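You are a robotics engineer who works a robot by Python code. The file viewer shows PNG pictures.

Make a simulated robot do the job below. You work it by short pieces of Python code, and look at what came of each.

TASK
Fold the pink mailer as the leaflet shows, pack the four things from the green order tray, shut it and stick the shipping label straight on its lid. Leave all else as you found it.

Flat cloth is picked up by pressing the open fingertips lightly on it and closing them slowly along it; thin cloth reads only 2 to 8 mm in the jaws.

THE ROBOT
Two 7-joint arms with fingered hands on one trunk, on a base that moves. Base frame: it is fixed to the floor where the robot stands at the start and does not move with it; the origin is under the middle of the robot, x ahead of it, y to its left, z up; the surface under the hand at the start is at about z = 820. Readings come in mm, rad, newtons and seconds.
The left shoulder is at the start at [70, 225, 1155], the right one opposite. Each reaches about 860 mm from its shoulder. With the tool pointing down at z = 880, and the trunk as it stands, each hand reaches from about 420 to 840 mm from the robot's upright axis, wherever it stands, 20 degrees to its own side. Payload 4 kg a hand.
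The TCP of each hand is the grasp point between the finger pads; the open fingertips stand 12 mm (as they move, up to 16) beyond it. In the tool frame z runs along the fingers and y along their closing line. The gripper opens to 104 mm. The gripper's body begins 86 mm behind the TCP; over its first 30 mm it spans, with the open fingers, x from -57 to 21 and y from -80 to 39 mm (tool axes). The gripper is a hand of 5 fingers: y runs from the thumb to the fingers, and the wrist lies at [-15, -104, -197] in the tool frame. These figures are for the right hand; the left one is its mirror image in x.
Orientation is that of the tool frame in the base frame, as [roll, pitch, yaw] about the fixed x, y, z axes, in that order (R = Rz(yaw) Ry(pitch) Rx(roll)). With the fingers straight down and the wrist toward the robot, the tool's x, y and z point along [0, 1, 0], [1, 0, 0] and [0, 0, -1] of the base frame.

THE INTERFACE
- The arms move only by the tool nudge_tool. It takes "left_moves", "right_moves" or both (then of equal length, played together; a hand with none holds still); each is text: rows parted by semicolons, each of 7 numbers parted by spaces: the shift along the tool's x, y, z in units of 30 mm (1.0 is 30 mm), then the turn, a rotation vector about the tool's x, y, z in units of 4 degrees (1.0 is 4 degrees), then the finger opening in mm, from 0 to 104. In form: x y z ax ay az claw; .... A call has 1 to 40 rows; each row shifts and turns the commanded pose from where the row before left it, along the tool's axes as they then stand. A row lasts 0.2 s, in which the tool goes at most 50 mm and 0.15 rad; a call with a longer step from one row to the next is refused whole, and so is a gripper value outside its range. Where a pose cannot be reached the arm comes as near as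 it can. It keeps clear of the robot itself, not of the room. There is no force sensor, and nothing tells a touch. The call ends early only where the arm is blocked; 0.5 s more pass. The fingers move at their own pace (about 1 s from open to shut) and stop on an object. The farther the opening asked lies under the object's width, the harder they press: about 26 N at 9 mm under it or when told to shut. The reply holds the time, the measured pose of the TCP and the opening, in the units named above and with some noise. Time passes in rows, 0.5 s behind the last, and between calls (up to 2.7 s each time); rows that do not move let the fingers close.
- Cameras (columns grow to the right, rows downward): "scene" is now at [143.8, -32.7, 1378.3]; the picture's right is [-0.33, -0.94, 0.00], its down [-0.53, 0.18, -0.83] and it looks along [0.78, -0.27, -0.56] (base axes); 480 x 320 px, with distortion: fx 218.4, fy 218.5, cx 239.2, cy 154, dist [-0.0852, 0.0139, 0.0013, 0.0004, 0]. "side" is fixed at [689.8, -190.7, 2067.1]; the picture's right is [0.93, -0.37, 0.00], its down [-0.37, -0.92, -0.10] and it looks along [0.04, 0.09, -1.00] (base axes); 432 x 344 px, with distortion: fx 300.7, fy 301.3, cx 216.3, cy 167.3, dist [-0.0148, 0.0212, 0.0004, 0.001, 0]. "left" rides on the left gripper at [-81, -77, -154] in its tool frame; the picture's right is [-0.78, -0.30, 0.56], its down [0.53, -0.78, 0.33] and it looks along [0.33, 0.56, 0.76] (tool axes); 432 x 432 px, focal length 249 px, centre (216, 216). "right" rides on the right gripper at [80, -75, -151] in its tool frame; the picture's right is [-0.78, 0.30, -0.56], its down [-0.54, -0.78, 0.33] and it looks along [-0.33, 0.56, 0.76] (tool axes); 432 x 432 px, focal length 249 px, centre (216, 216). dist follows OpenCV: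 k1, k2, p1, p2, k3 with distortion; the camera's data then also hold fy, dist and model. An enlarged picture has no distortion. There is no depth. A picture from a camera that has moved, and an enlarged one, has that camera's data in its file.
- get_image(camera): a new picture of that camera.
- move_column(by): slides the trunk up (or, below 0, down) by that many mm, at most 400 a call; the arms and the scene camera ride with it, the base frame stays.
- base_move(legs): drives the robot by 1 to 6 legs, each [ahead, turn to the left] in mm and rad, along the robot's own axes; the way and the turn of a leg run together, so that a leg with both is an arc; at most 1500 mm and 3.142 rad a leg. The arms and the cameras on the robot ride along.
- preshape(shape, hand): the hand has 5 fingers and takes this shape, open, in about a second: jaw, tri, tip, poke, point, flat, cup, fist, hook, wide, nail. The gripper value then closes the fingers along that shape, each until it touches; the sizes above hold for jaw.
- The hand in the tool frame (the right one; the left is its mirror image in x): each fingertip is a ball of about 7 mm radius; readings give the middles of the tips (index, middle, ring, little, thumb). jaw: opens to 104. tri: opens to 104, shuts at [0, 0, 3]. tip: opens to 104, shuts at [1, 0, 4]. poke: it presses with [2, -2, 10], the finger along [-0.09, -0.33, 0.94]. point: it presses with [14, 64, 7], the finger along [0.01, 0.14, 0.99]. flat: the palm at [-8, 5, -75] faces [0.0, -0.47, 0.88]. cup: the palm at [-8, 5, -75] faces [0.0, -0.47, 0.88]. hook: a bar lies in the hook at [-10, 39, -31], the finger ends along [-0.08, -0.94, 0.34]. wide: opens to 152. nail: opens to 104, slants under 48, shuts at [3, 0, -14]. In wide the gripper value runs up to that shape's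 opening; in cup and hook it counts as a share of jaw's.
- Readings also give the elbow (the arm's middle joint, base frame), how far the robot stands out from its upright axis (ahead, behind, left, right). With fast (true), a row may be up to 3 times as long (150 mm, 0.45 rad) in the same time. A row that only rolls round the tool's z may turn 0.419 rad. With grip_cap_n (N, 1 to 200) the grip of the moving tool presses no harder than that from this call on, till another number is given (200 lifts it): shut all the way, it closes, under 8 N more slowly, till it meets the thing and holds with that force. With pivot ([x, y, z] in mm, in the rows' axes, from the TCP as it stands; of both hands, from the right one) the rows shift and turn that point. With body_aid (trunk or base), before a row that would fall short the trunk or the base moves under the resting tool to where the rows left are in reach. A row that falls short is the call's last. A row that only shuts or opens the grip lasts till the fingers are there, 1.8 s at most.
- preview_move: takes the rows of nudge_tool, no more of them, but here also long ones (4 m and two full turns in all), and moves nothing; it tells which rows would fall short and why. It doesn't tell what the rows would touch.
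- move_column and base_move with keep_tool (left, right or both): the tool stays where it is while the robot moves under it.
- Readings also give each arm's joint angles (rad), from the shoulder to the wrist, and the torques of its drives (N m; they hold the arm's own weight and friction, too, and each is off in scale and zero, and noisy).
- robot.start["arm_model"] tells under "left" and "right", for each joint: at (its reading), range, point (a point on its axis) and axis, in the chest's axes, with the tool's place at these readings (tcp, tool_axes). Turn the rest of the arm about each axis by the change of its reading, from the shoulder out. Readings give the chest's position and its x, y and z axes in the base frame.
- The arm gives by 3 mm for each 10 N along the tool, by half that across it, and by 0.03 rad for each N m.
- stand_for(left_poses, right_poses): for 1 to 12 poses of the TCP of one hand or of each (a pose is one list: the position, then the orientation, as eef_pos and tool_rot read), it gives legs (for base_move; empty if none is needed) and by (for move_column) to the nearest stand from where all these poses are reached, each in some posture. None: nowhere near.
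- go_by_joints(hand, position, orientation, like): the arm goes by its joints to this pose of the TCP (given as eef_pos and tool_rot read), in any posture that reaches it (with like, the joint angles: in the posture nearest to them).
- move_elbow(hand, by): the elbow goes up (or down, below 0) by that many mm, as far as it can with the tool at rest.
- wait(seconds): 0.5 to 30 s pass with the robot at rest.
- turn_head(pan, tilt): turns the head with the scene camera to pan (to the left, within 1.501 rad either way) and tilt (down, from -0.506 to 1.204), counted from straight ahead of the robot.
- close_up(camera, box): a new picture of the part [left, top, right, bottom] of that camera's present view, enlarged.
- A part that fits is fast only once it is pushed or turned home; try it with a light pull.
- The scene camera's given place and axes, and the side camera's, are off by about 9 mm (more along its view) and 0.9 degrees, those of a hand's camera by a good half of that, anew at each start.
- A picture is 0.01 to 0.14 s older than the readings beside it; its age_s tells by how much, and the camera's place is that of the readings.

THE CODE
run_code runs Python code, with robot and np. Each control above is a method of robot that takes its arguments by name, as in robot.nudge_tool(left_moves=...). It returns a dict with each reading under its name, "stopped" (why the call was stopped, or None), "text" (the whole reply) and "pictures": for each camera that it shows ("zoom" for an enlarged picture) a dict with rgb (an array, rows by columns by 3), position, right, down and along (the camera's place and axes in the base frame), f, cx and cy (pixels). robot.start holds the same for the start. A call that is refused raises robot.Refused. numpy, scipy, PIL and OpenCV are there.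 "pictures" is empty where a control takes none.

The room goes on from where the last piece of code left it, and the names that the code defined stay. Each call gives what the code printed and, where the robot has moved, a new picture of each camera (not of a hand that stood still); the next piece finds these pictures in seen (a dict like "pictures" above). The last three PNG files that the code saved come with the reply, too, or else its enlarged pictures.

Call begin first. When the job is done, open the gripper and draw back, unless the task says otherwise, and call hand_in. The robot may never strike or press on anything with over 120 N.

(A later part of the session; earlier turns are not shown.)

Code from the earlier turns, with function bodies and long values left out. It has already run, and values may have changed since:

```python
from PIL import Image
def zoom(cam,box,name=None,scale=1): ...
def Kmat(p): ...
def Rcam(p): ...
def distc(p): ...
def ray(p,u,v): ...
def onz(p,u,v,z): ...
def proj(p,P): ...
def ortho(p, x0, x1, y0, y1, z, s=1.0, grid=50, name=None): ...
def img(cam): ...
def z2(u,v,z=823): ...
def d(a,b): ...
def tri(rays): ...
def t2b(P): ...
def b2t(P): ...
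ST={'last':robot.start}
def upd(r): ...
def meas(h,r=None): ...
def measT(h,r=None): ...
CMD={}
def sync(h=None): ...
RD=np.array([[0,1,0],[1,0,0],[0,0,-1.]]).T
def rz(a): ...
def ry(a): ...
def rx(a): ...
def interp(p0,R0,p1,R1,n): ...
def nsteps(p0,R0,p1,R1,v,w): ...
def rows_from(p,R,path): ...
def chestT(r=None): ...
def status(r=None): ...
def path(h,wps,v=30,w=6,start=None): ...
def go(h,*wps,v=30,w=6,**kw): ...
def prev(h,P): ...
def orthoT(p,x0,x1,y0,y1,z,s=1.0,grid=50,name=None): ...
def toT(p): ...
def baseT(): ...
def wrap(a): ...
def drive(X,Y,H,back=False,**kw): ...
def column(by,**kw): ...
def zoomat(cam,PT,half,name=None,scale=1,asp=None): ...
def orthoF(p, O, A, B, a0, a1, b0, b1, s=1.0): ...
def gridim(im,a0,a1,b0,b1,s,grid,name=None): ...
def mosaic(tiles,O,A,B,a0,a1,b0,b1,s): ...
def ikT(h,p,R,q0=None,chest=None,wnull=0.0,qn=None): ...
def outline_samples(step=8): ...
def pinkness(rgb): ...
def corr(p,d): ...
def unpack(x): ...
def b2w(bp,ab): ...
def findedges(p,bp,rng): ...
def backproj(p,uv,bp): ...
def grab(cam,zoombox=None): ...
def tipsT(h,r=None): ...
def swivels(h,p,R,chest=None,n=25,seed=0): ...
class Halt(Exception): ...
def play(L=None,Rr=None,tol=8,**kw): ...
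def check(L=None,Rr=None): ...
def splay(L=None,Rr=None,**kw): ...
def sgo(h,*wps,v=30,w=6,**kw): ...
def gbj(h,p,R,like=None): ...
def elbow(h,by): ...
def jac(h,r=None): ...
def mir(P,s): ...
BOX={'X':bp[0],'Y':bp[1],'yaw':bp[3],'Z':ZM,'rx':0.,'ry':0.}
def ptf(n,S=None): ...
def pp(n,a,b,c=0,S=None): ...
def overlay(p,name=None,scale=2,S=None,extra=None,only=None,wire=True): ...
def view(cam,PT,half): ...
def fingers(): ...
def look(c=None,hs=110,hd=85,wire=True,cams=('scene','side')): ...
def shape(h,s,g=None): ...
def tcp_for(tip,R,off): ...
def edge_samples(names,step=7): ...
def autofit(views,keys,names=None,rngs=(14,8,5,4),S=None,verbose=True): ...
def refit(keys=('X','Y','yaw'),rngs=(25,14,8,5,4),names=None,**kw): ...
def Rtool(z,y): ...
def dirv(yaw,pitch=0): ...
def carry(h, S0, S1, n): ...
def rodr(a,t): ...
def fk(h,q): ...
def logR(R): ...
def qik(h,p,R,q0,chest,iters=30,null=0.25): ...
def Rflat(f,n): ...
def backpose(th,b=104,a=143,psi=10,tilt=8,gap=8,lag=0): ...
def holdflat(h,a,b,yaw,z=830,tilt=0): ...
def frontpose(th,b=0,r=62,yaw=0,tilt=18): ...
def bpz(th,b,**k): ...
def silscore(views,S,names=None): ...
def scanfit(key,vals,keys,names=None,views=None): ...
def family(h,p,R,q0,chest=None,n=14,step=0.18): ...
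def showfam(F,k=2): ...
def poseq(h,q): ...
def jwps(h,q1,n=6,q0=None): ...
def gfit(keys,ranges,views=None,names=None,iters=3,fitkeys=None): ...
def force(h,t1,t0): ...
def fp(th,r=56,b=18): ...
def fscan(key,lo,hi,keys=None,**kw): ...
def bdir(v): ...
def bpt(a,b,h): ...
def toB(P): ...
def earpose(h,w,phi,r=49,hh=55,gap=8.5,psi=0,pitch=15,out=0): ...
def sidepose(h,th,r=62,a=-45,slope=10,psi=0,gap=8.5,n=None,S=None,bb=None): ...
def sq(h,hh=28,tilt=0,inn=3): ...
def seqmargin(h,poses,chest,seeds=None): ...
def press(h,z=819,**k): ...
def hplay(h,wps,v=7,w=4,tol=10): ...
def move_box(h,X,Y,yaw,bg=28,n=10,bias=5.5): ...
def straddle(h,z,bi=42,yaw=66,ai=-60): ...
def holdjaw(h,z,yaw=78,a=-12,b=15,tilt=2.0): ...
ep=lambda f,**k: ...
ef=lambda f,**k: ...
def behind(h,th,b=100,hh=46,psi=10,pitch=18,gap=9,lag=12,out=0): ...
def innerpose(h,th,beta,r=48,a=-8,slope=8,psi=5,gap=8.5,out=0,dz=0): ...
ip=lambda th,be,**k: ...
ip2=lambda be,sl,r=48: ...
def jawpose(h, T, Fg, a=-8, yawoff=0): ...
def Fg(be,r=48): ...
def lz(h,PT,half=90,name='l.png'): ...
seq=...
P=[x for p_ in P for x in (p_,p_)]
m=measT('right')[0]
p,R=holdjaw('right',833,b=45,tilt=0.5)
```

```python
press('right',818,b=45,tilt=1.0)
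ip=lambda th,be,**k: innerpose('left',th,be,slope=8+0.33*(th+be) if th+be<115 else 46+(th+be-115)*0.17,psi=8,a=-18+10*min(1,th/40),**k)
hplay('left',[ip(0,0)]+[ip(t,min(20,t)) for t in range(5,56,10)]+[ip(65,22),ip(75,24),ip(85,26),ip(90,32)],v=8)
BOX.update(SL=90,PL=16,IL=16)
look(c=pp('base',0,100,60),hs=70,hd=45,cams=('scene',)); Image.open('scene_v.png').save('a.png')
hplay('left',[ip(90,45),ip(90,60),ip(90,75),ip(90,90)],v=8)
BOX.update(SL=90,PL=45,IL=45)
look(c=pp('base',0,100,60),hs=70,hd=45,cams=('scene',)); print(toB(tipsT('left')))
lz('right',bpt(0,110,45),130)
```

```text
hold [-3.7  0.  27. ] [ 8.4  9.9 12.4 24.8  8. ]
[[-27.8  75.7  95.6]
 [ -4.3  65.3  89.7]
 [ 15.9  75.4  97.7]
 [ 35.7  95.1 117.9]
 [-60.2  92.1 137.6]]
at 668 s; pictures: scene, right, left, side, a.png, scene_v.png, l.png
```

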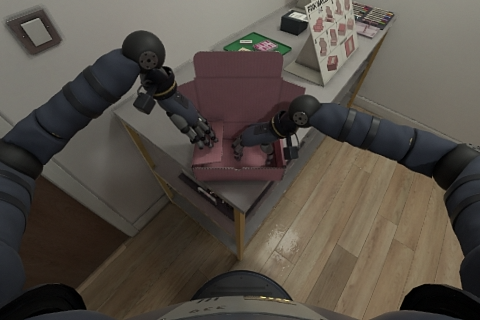

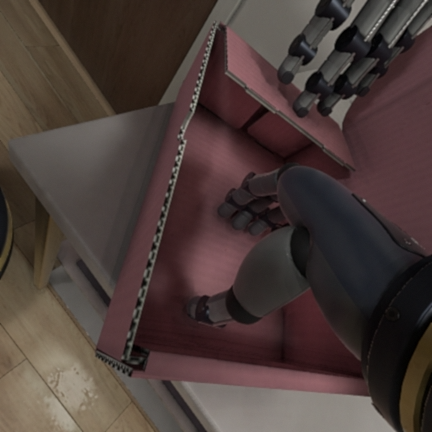

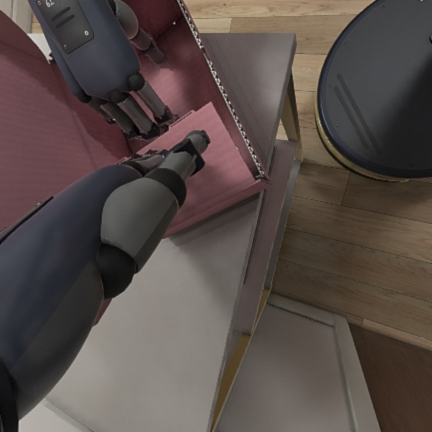

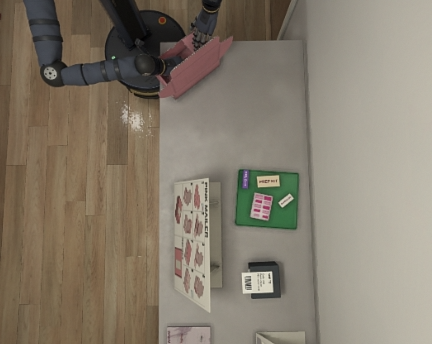

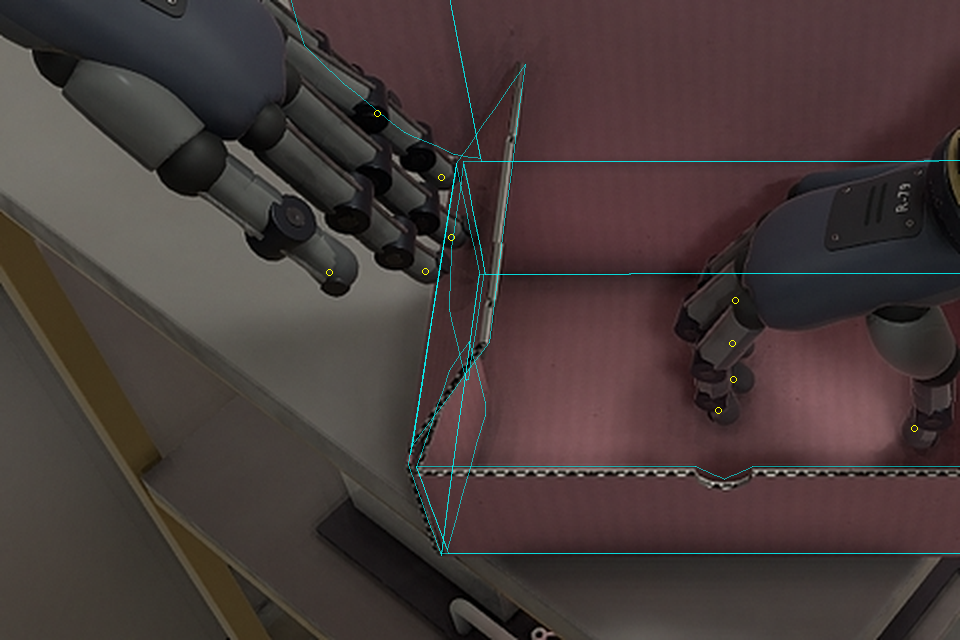

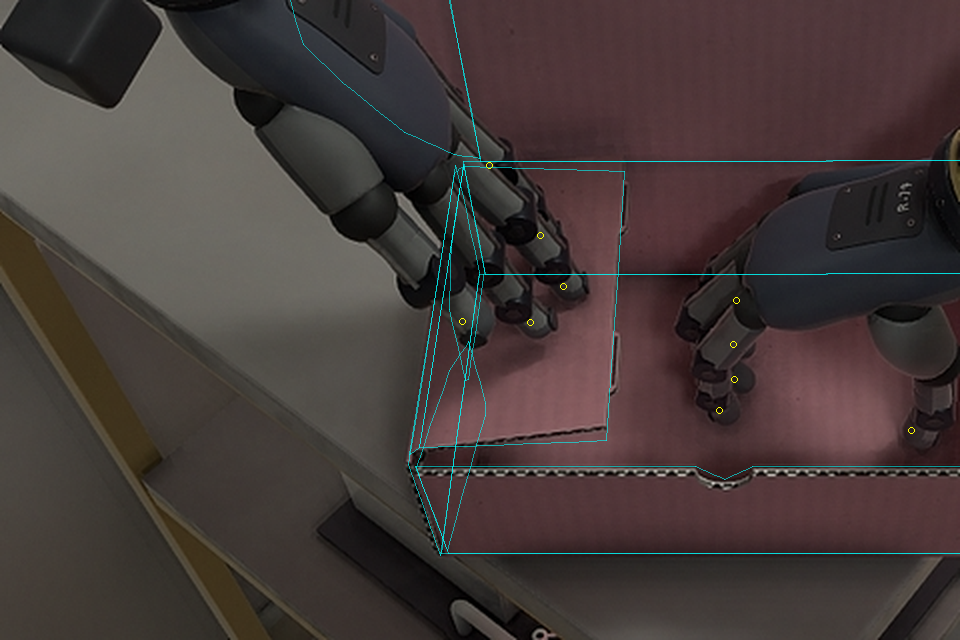

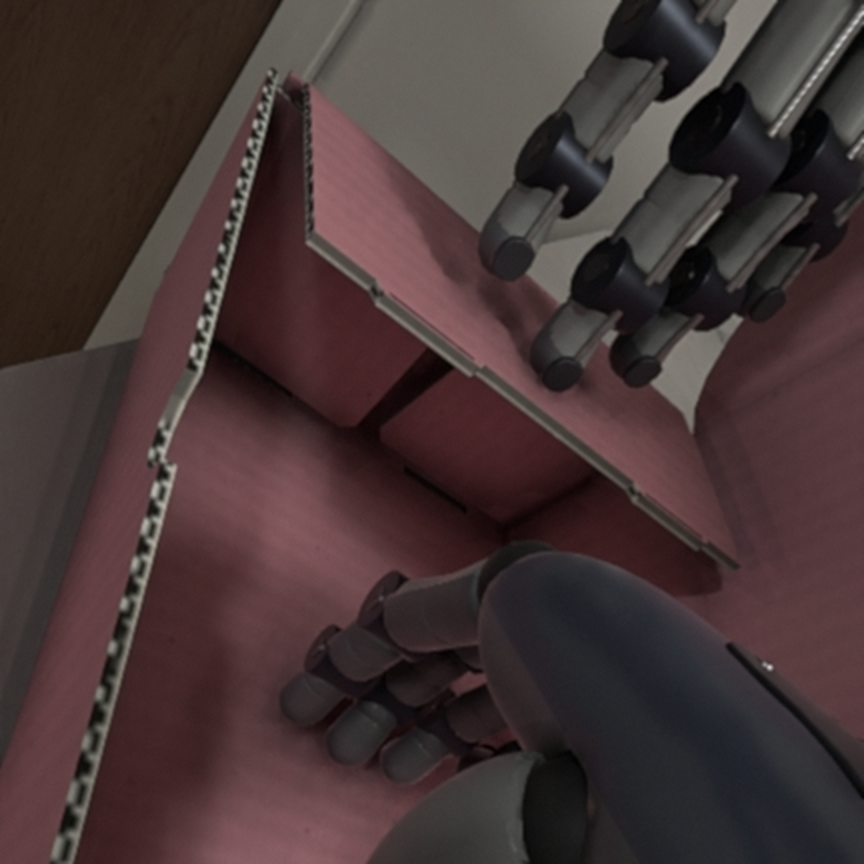

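```python
ip2=lambda be,sl,r=48: innerpose('left',90,be,slope=sl,psi=8,r=r)
hplay('left',[ip(90,b_) for b_ in (98,105,112,120,128,135)],v=6)
print(toB(tipsT('left'))[1],measT('left')[0]-CMD['left'][0])
hplay('left',[ip2(142,68),ip2(150,72),ip2(156,75)],v=5,w=3)
print(toB(tipsT('left'))[1],measT('left')[0]-CMD['left'][0])
lz('right',bpt(0,110,45),130,'a.png')
robot.wait(seconds=6)
hplay('left',[ip2(145,70),ip2(130,65),ip(90,110),ip(85,90),ip(75,80),ip(65,70),ip(60,55),ip(55,45,out=40,dz=20)],v=9)
BOX.update(SL=66,PL=55,IL=55)
look(c=pp('base',0,100,60),hs=70,hd=45)
```

```text
[-5.6 71.7 51.3] [-0.7 -1.9  1.9]
[-5.5 84.7 34.6] [-1.1 -1.2 -0. ]
at 683 s; pictures: scene, left, side, a.png, scene_v.png, side_v.png
```

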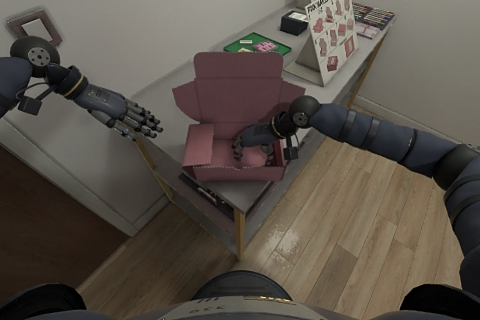

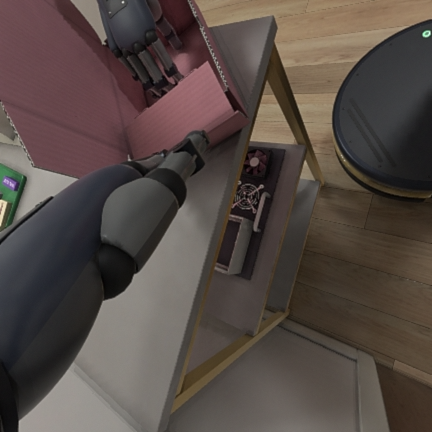

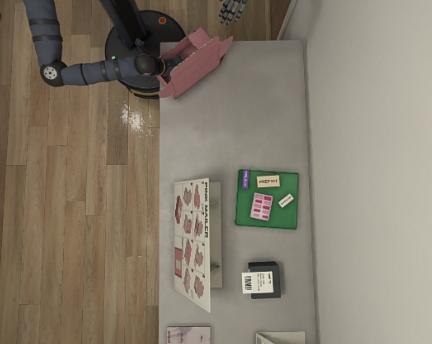

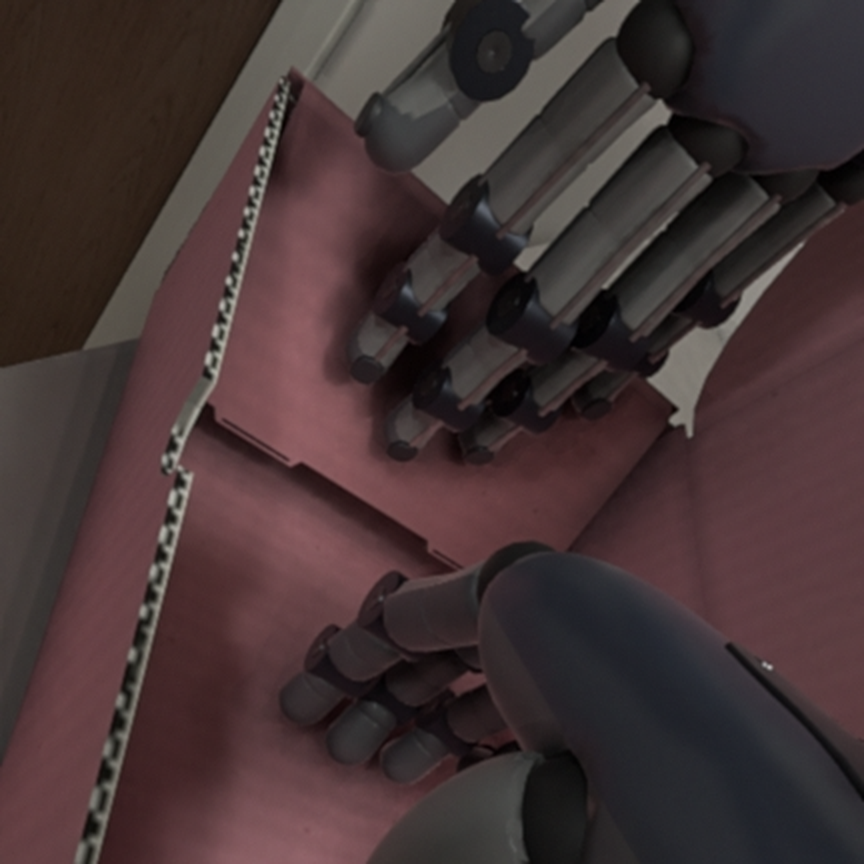

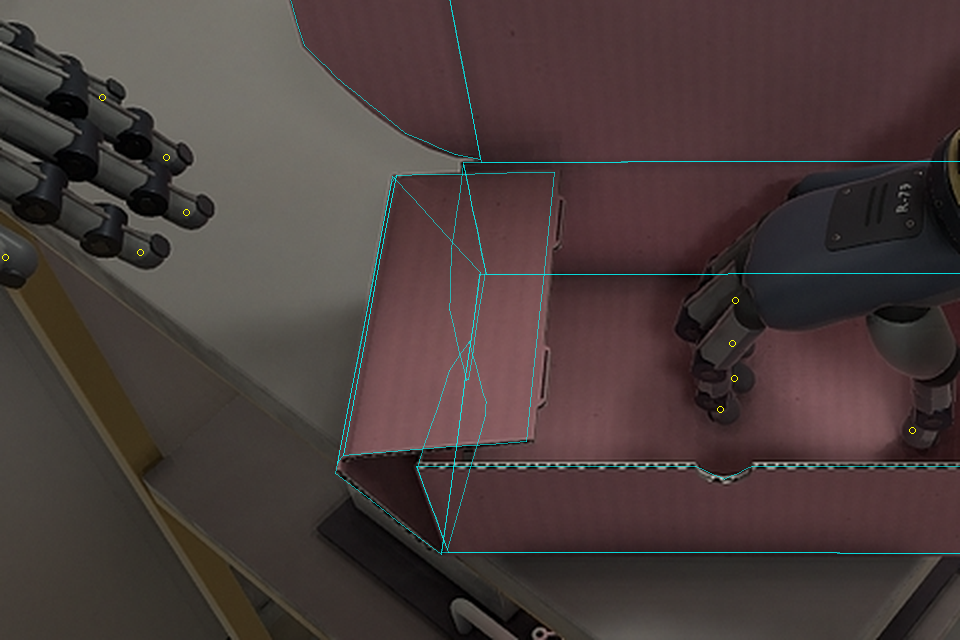

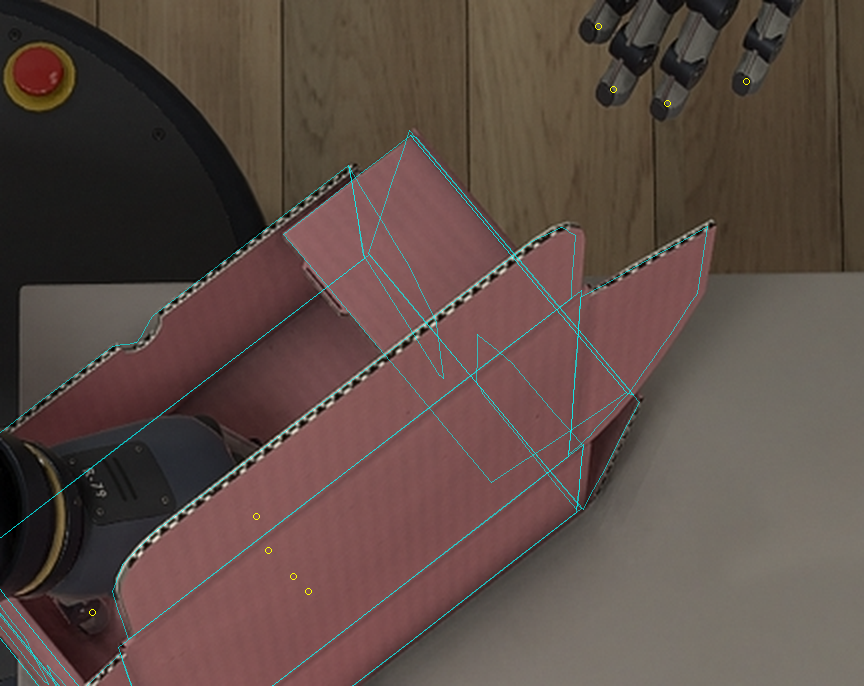

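```python
dsh=bdir([0,1.5,0]); BOX['X']+=dsh[0]; BOX['Y']+=dsh[1]
shape('left','jaw'); sync('left')
pre=jawpose('left',(170,50),(96,98))
hplay('left',[(pre[0]+bdir([0,35,55]),pre[1],pre[2]),pre],v=20,w=7)
seq=[jawpose('left',(156,47),(90,88)),jawpose('left',(143,50),(78,78)),jawpose('left',(131.5,50),Fg(115))]
P=path('left',seq,v=6,w=3); splay(P,grip_cap_n=200)
print(toB(tipsT('left')),ST['last']['left_opening'])
seq=[jawpose('left',(131.5,hT),Fg(be,r)) for be,hT,r in ((128,42,50),(138,35,53),(146,28,56))]+[jawpose('left',(135,20),(80,23)),jawpose('left',(135,13),(82,15))]
print([round(s[2],1) for s in seq])
P=path('left',seq,v=20,w=8); P=[x for p_ in P for x in (p_,p_)]
splay(P)
print(toB(tipsT('left')),ST['last']['left_opening'],measT('left')[0]-CMD['left'][0])
look(c=pp('base',0,100,60),hs=70,hd=45,cams=('scene',),wire=False)
lz('right',bpt(-10,110,25),100)
```

```text
[[-13.   70.2  63.1]
 [  3.9  68.8  63.2]
 [ 19.7  74.4  65.6]
 [ 34.8  75.7  77.9]
 [ -7.2 130.5  51.1]] 45.9
[49.7, 46.7, 43.3, 41.1, 39.0]
[[-15.4  82.8  16.8]
 [  2.3  81.9  16.3]
 [ 18.8  84.   19.2]
 [ 34.   83.1  31.7]
 [ -9.  131.4  15.1]] 37.9 [-1.1  0.4  1. ]
at 691 s; pictures: scene, left, side, scene_v.png, l.png
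```

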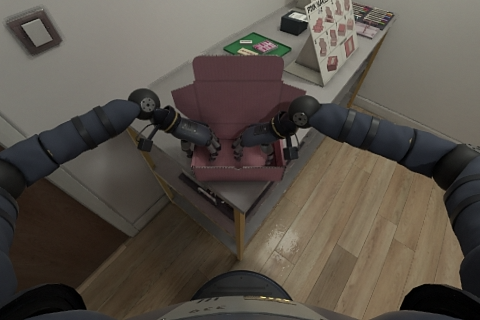

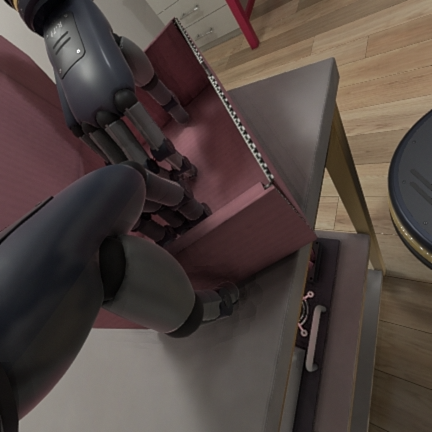

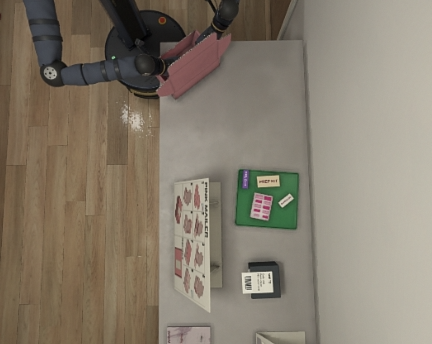

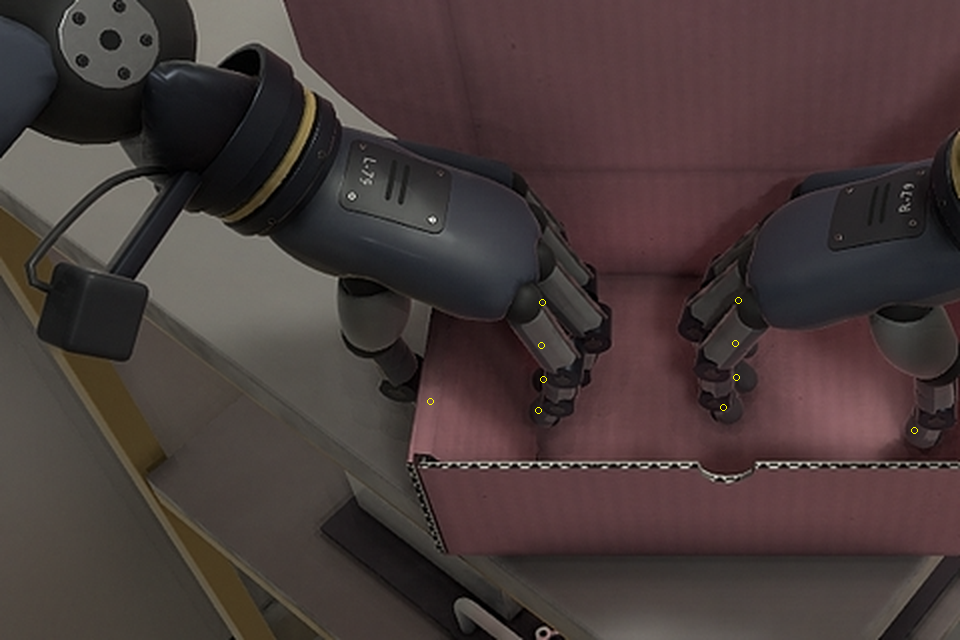

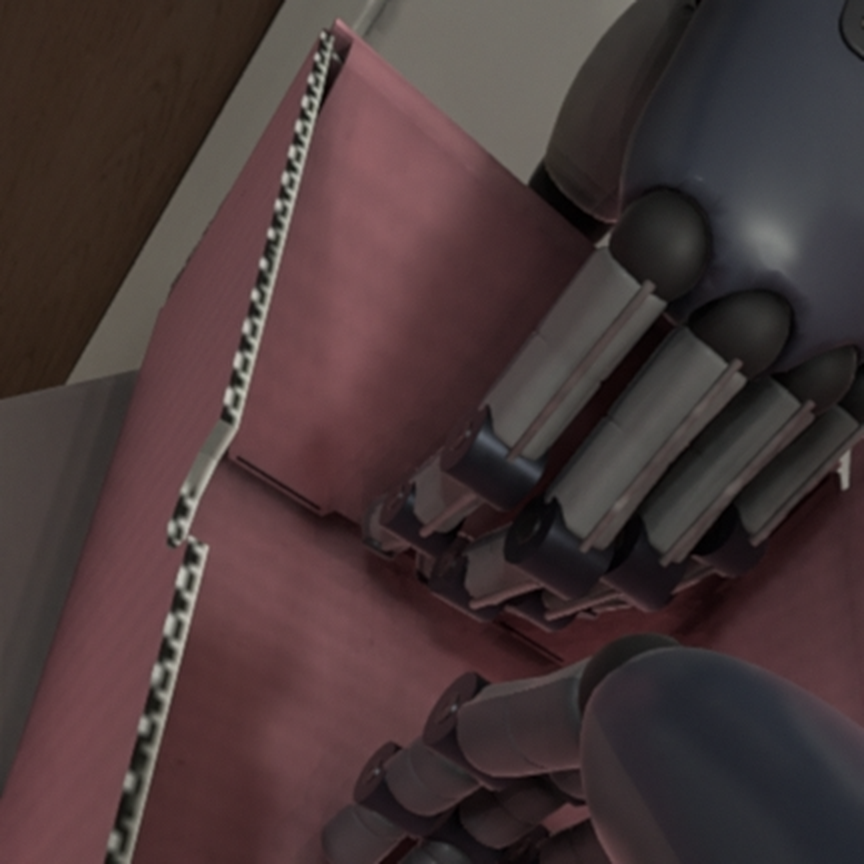

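```python
seq=[jawpose('left',(131,13),(87,15)),jawpose('left',(129,14),(93,16)),jawpose('left',(127.5,15),(99.5,17.5)),jawpose('left',(126,16),(107,18.5))]
P=path('left',seq,v=20,w=8); P=[x for p_ in P for x in (p_,p_)]
splay(P,tol=10); print(toB(tipsT('left')),ST['last']['left_opening'],measT('left')[0]-CMD['left'][0])
go('left',(None,None,0),tol=10); print(toB(tipsT('left')),ST['last']['left_opening'],measT('left')[0]-CMD['left'][0])
lz('right',bpt(-10,110,15),80,'a.png')
if ST['last']['left_opening']<14:
    p,R,_=CMD['left']; m=measT('left')[0]
    sgo('left',(m+[0,0,-3],R),v=3); robot.wait(seconds=2); sgo('left',(m,R),v=3)
    go('left',(None,None,44))
    sgo('left',(m+[0,0,100],R),v=15); sgo('left',(m+bdir([-20,130,150]),R),v=25)
BOX.update(SL=90,PL=90,IL=90,EFL=90,EBL=90)
look(c=pp('base',0,100,40),hs=60,hd=40,wire=False,cams=('scene',))
lz('right',bpt(-10,110,15),80)
```

```text
[[-13.8 109.   14.5]
 [  3.8 109.5  15.3]
 [ 19.  106.6  17.4]
 [ 35.1 107.8  28.4]
 [ -8.7 128.6  13.8]] 14.7 [ 3.5  2.1 -5.8]
[[-13.8 109.8  13.7]
 [  3.9 109.3  15.6]
 [ 19.5 107.1  17.8]
 [ 35.5 108.7  28.1]
 [ -8.4 127.5  13.9]] 12.5 [ 3.4  2.  -5.5]
at 702 s; pictures: scene, left, side, a.png, scene_v.png, l.png
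```

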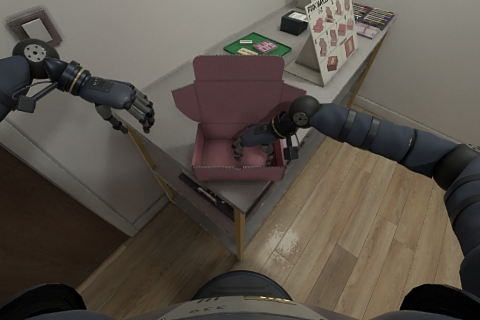

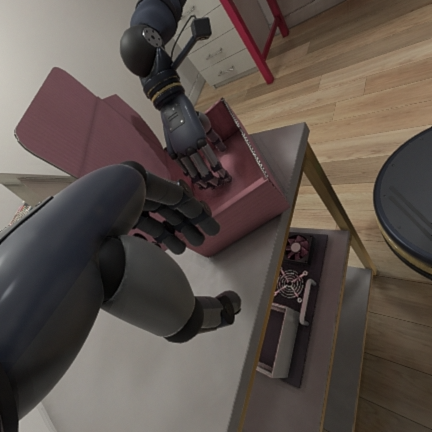

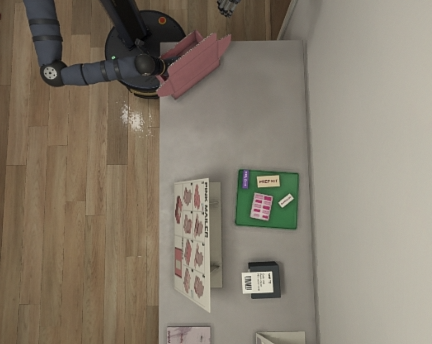

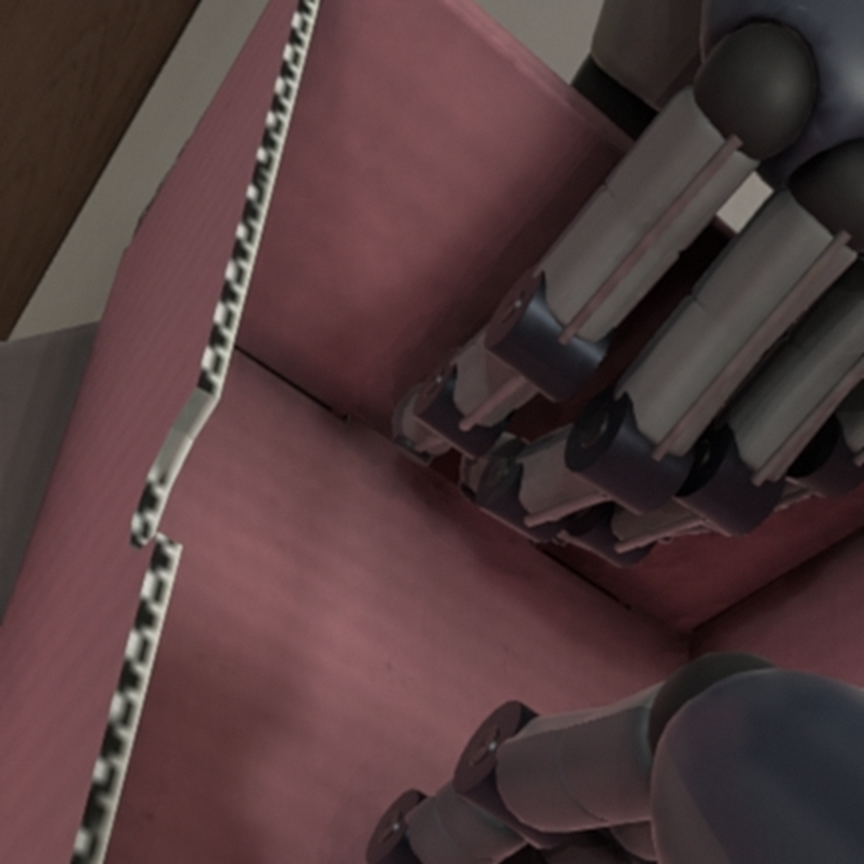

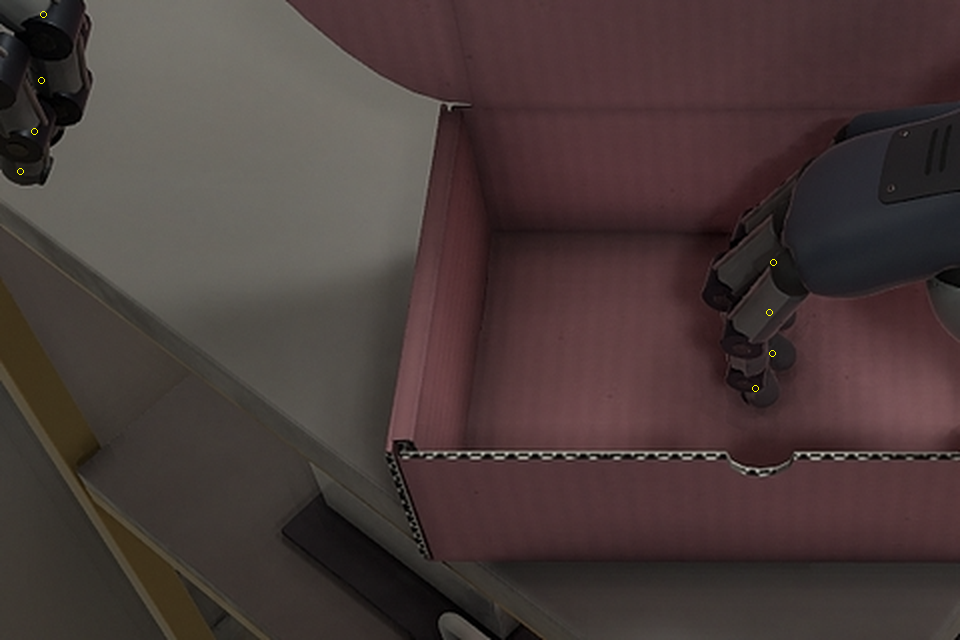

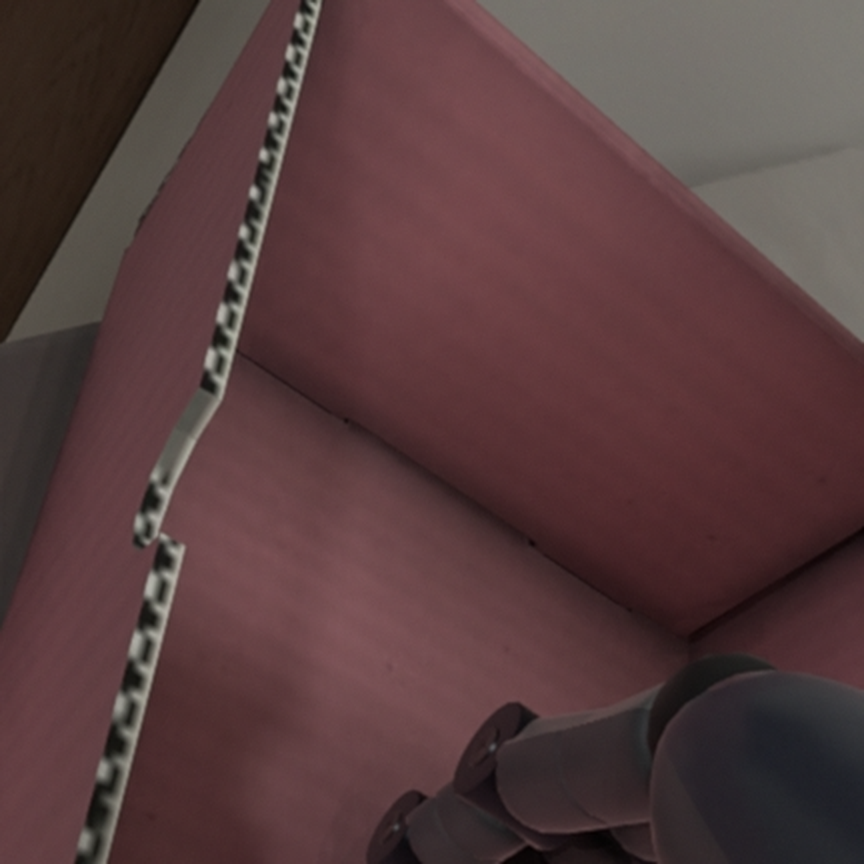

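```python
p,R,_=CMD['right']; sgo('right',(p+[0,0,25],R,None,6),(p+[0,0,125],R,None,15),(p+bdir([-40,-230,170]),rz(BOX['yaw']+45)@RD,None,30),tol=20)
sync()
look(c=pp('base',0,0,80),hs=110,hd=65); gfit(['X','Y','yaw','F','B'],[3,3,2,3,3],iters=1)
pT=grab('side',[228,162,306,234]); overlay(pT,'tray.png',wire=False)
pD=grab('side',[228,250,300,310])
```

```text
{'X': 105.5, 'Y': -115.3, 'yaw': -52.2, 'F': 90.1, 'B': 89.7} n [243, 207] med 0.76
at 707 s; pictures: scene, right, side, scene_v.png, side_v.png, tray.png
```

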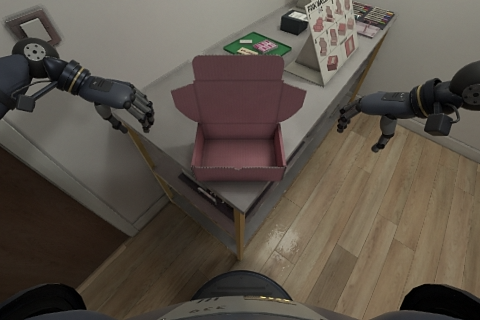

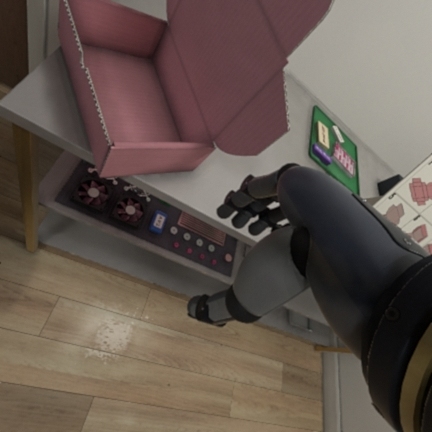

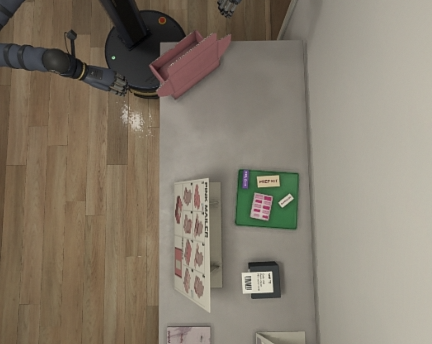

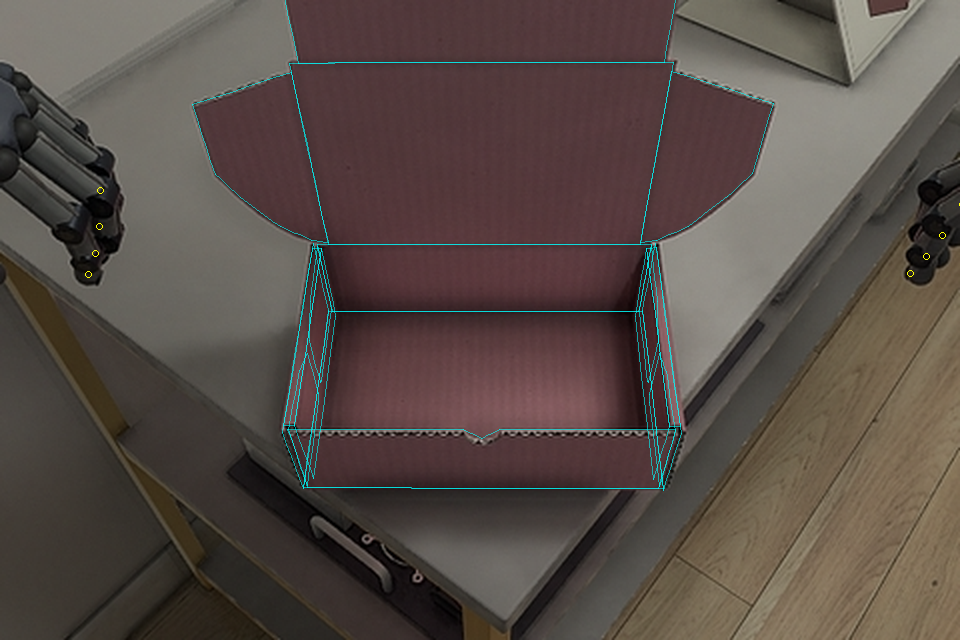

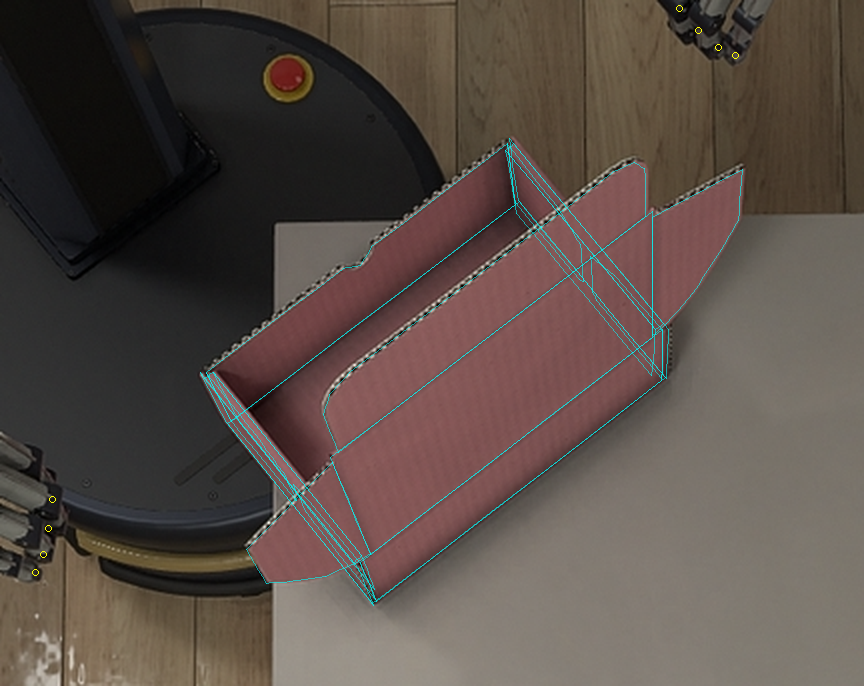

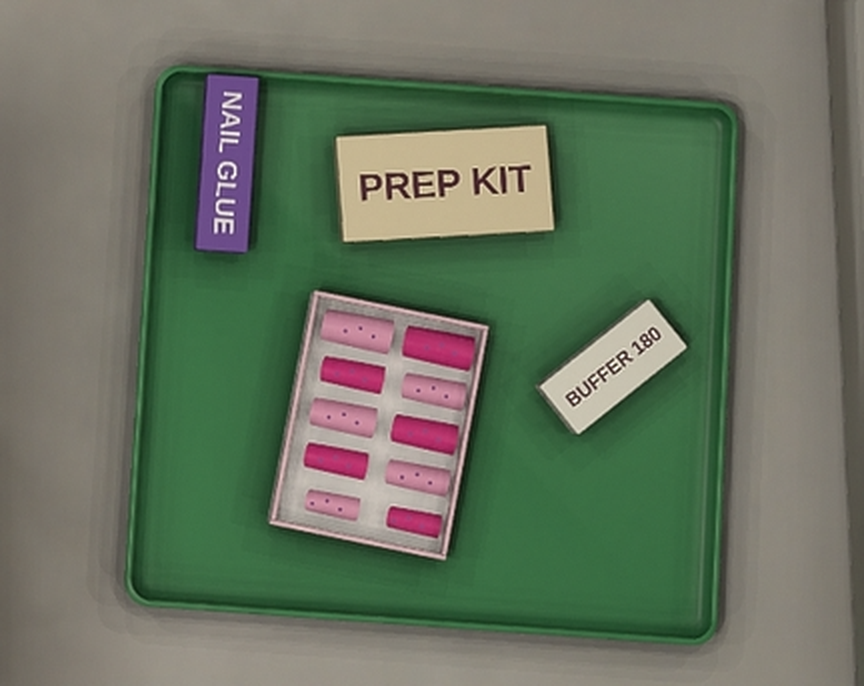

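```python
column(200); status()
def chestpose(x,y,z,yaw,tilt=0):
    c,C=chestT(); hd=np.degrees(np.arctan2(C[1,0],C[0,0])); return c+rz(hd)@np.array([x,y,z],float),rz(hd+yaw)@ry(-tilt)@RD
sgo('left',chestpose(440,230,-170,-35)+(60,),v=30)
sgo('right',chestpose(400,-300,-200,25)+(60,),v=30)
status(); print(ST['last']['stands out'])
```

```text
t 710.1 stopped: None
L [ 287.4   58.3 1184.1] err [0. 0. 0.] [0. 0. 0.] open 43.7 jaw q [ 1.16  1.15 -1.07  1.72  2.1  -1.33 -1.09] elb [ 334.  427. 1327.]
R [-145.1 -240.8 1188. ] err [0. 0. 0.] [0. 0. 0.] open 71.6 jaw q [ 1.23  1.42 -1.18  2.17  1.59 -0.99 -0.05] elb [-554. -171. 1362.]
chest [-207.3  274.4 1378.4] hd -51.8
t 714.5 stopped: None
L [ 242.5   76.5 1210.7] err [-2.9  5.8  2.3] [-0.4 -0.1 -0.1] open 58.9 jaw q [ 1.23  1.33 -1.08  2.3   1.38 -1.13  0.38] elb [ 322.  480. 1355.]
R [-195.5 -223.3 1178.9] err [0.8 1.9 0.5] [-0.2 -0.2  0.5] open 56.8 jaw q [ 1.18  1.63 -1.2   2.38  1.33 -0.93  0.39] elb [-601. -125. 1384.]
chest [-206.2  275.9 1377.8] hd -51.8
[507.0, 270.0, 613.0, 624.0]
at 714 s; pictures: scene, right, left, side
```

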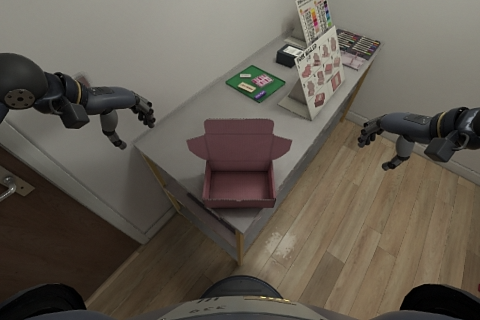

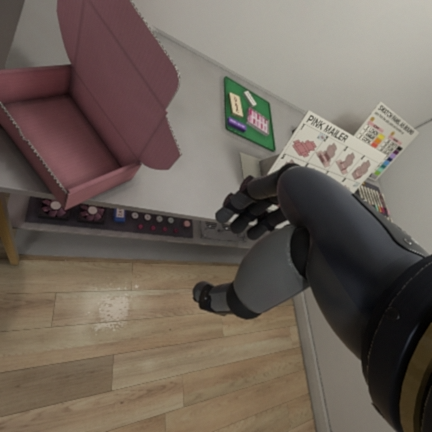

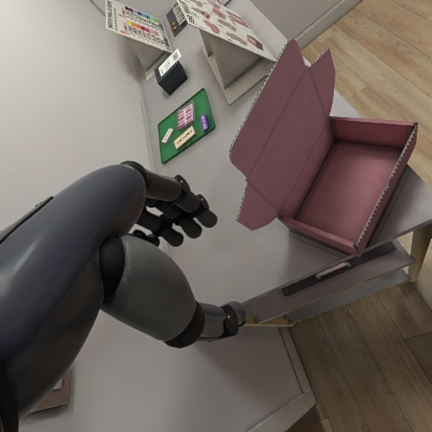

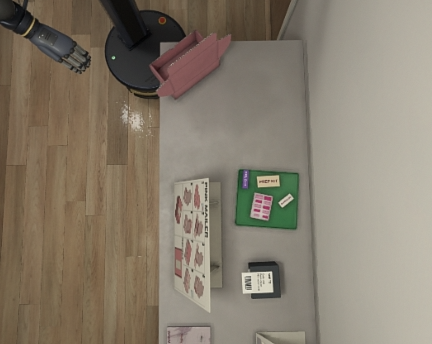

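```python
def legs(L,**kw):
    r=upd(robot.base_move(legs=[[float(a),float(np.radians(b))] for a,b in L if abs(a)>1 or abs(b)>0.3],**kw)); sync(); print('base',np.array(baseT()),r['stopped'])
    if r['stopped']: raise Halt(r['stopped'])
def D2A(X=-300,Y=-400,H=-55):
    x,y,h=baseT(); back=(x+315)/np.cos(np.radians(h)); x1,y1=x-back*np.cos(np.radians(h)),y-back*np.sin(np.radians(h))
    legs([(-back,0)]); x,y,h=baseT(); a=np.degrees(np.arctan2(Y-y,X-x))
    legs([(0,a-h)]); x,y,h=baseT()
    a=np.degrees(np.arctan2(Y-y,X-x)); legs([(0,a-h),(np.hypot(X-x,Y-y),0),(0,H-a)])
D2A()
upd(robot.turn_head(pan=0.45,tilt=0.7)); status()
pS2=view('scene',(450,-680,835),55); overlay(pS2,'t2.png',wire=False)
pS3=view('scene',(420,-930,880),45); overlay(pS3,'t3.png',wire=False)
```

```text
base [-311.4  410.3  -52.1] None
base [-313.1  411.5  -88.8] None
base [-300.8 -401.5  -55. ] None
t 726.6 stopped: None
L [ 134.8 -624.  1210.9] err [0.  0.  0.1] [0. 0. 0.] open 58.9 jaw q [ 1.23  1.33 -1.08  2.3   1.39 -1.13  0.37] elb [ 235. -225. 1354.]
R [-318.4 -900.  1177.2] err [-0.1  0.4  0.2] [-0.1  0.1 -0.2] open 60.2 jaw q [ 1.18  1.63 -1.2   2.38  1.33 -0.93  0.4 ] elb [-717. -776. 1382.]
chest [-302.2 -400.2 1378.7] hd -55.0
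at 727 s; pictures: scene, right, left, side, t2.png, t3.png
```

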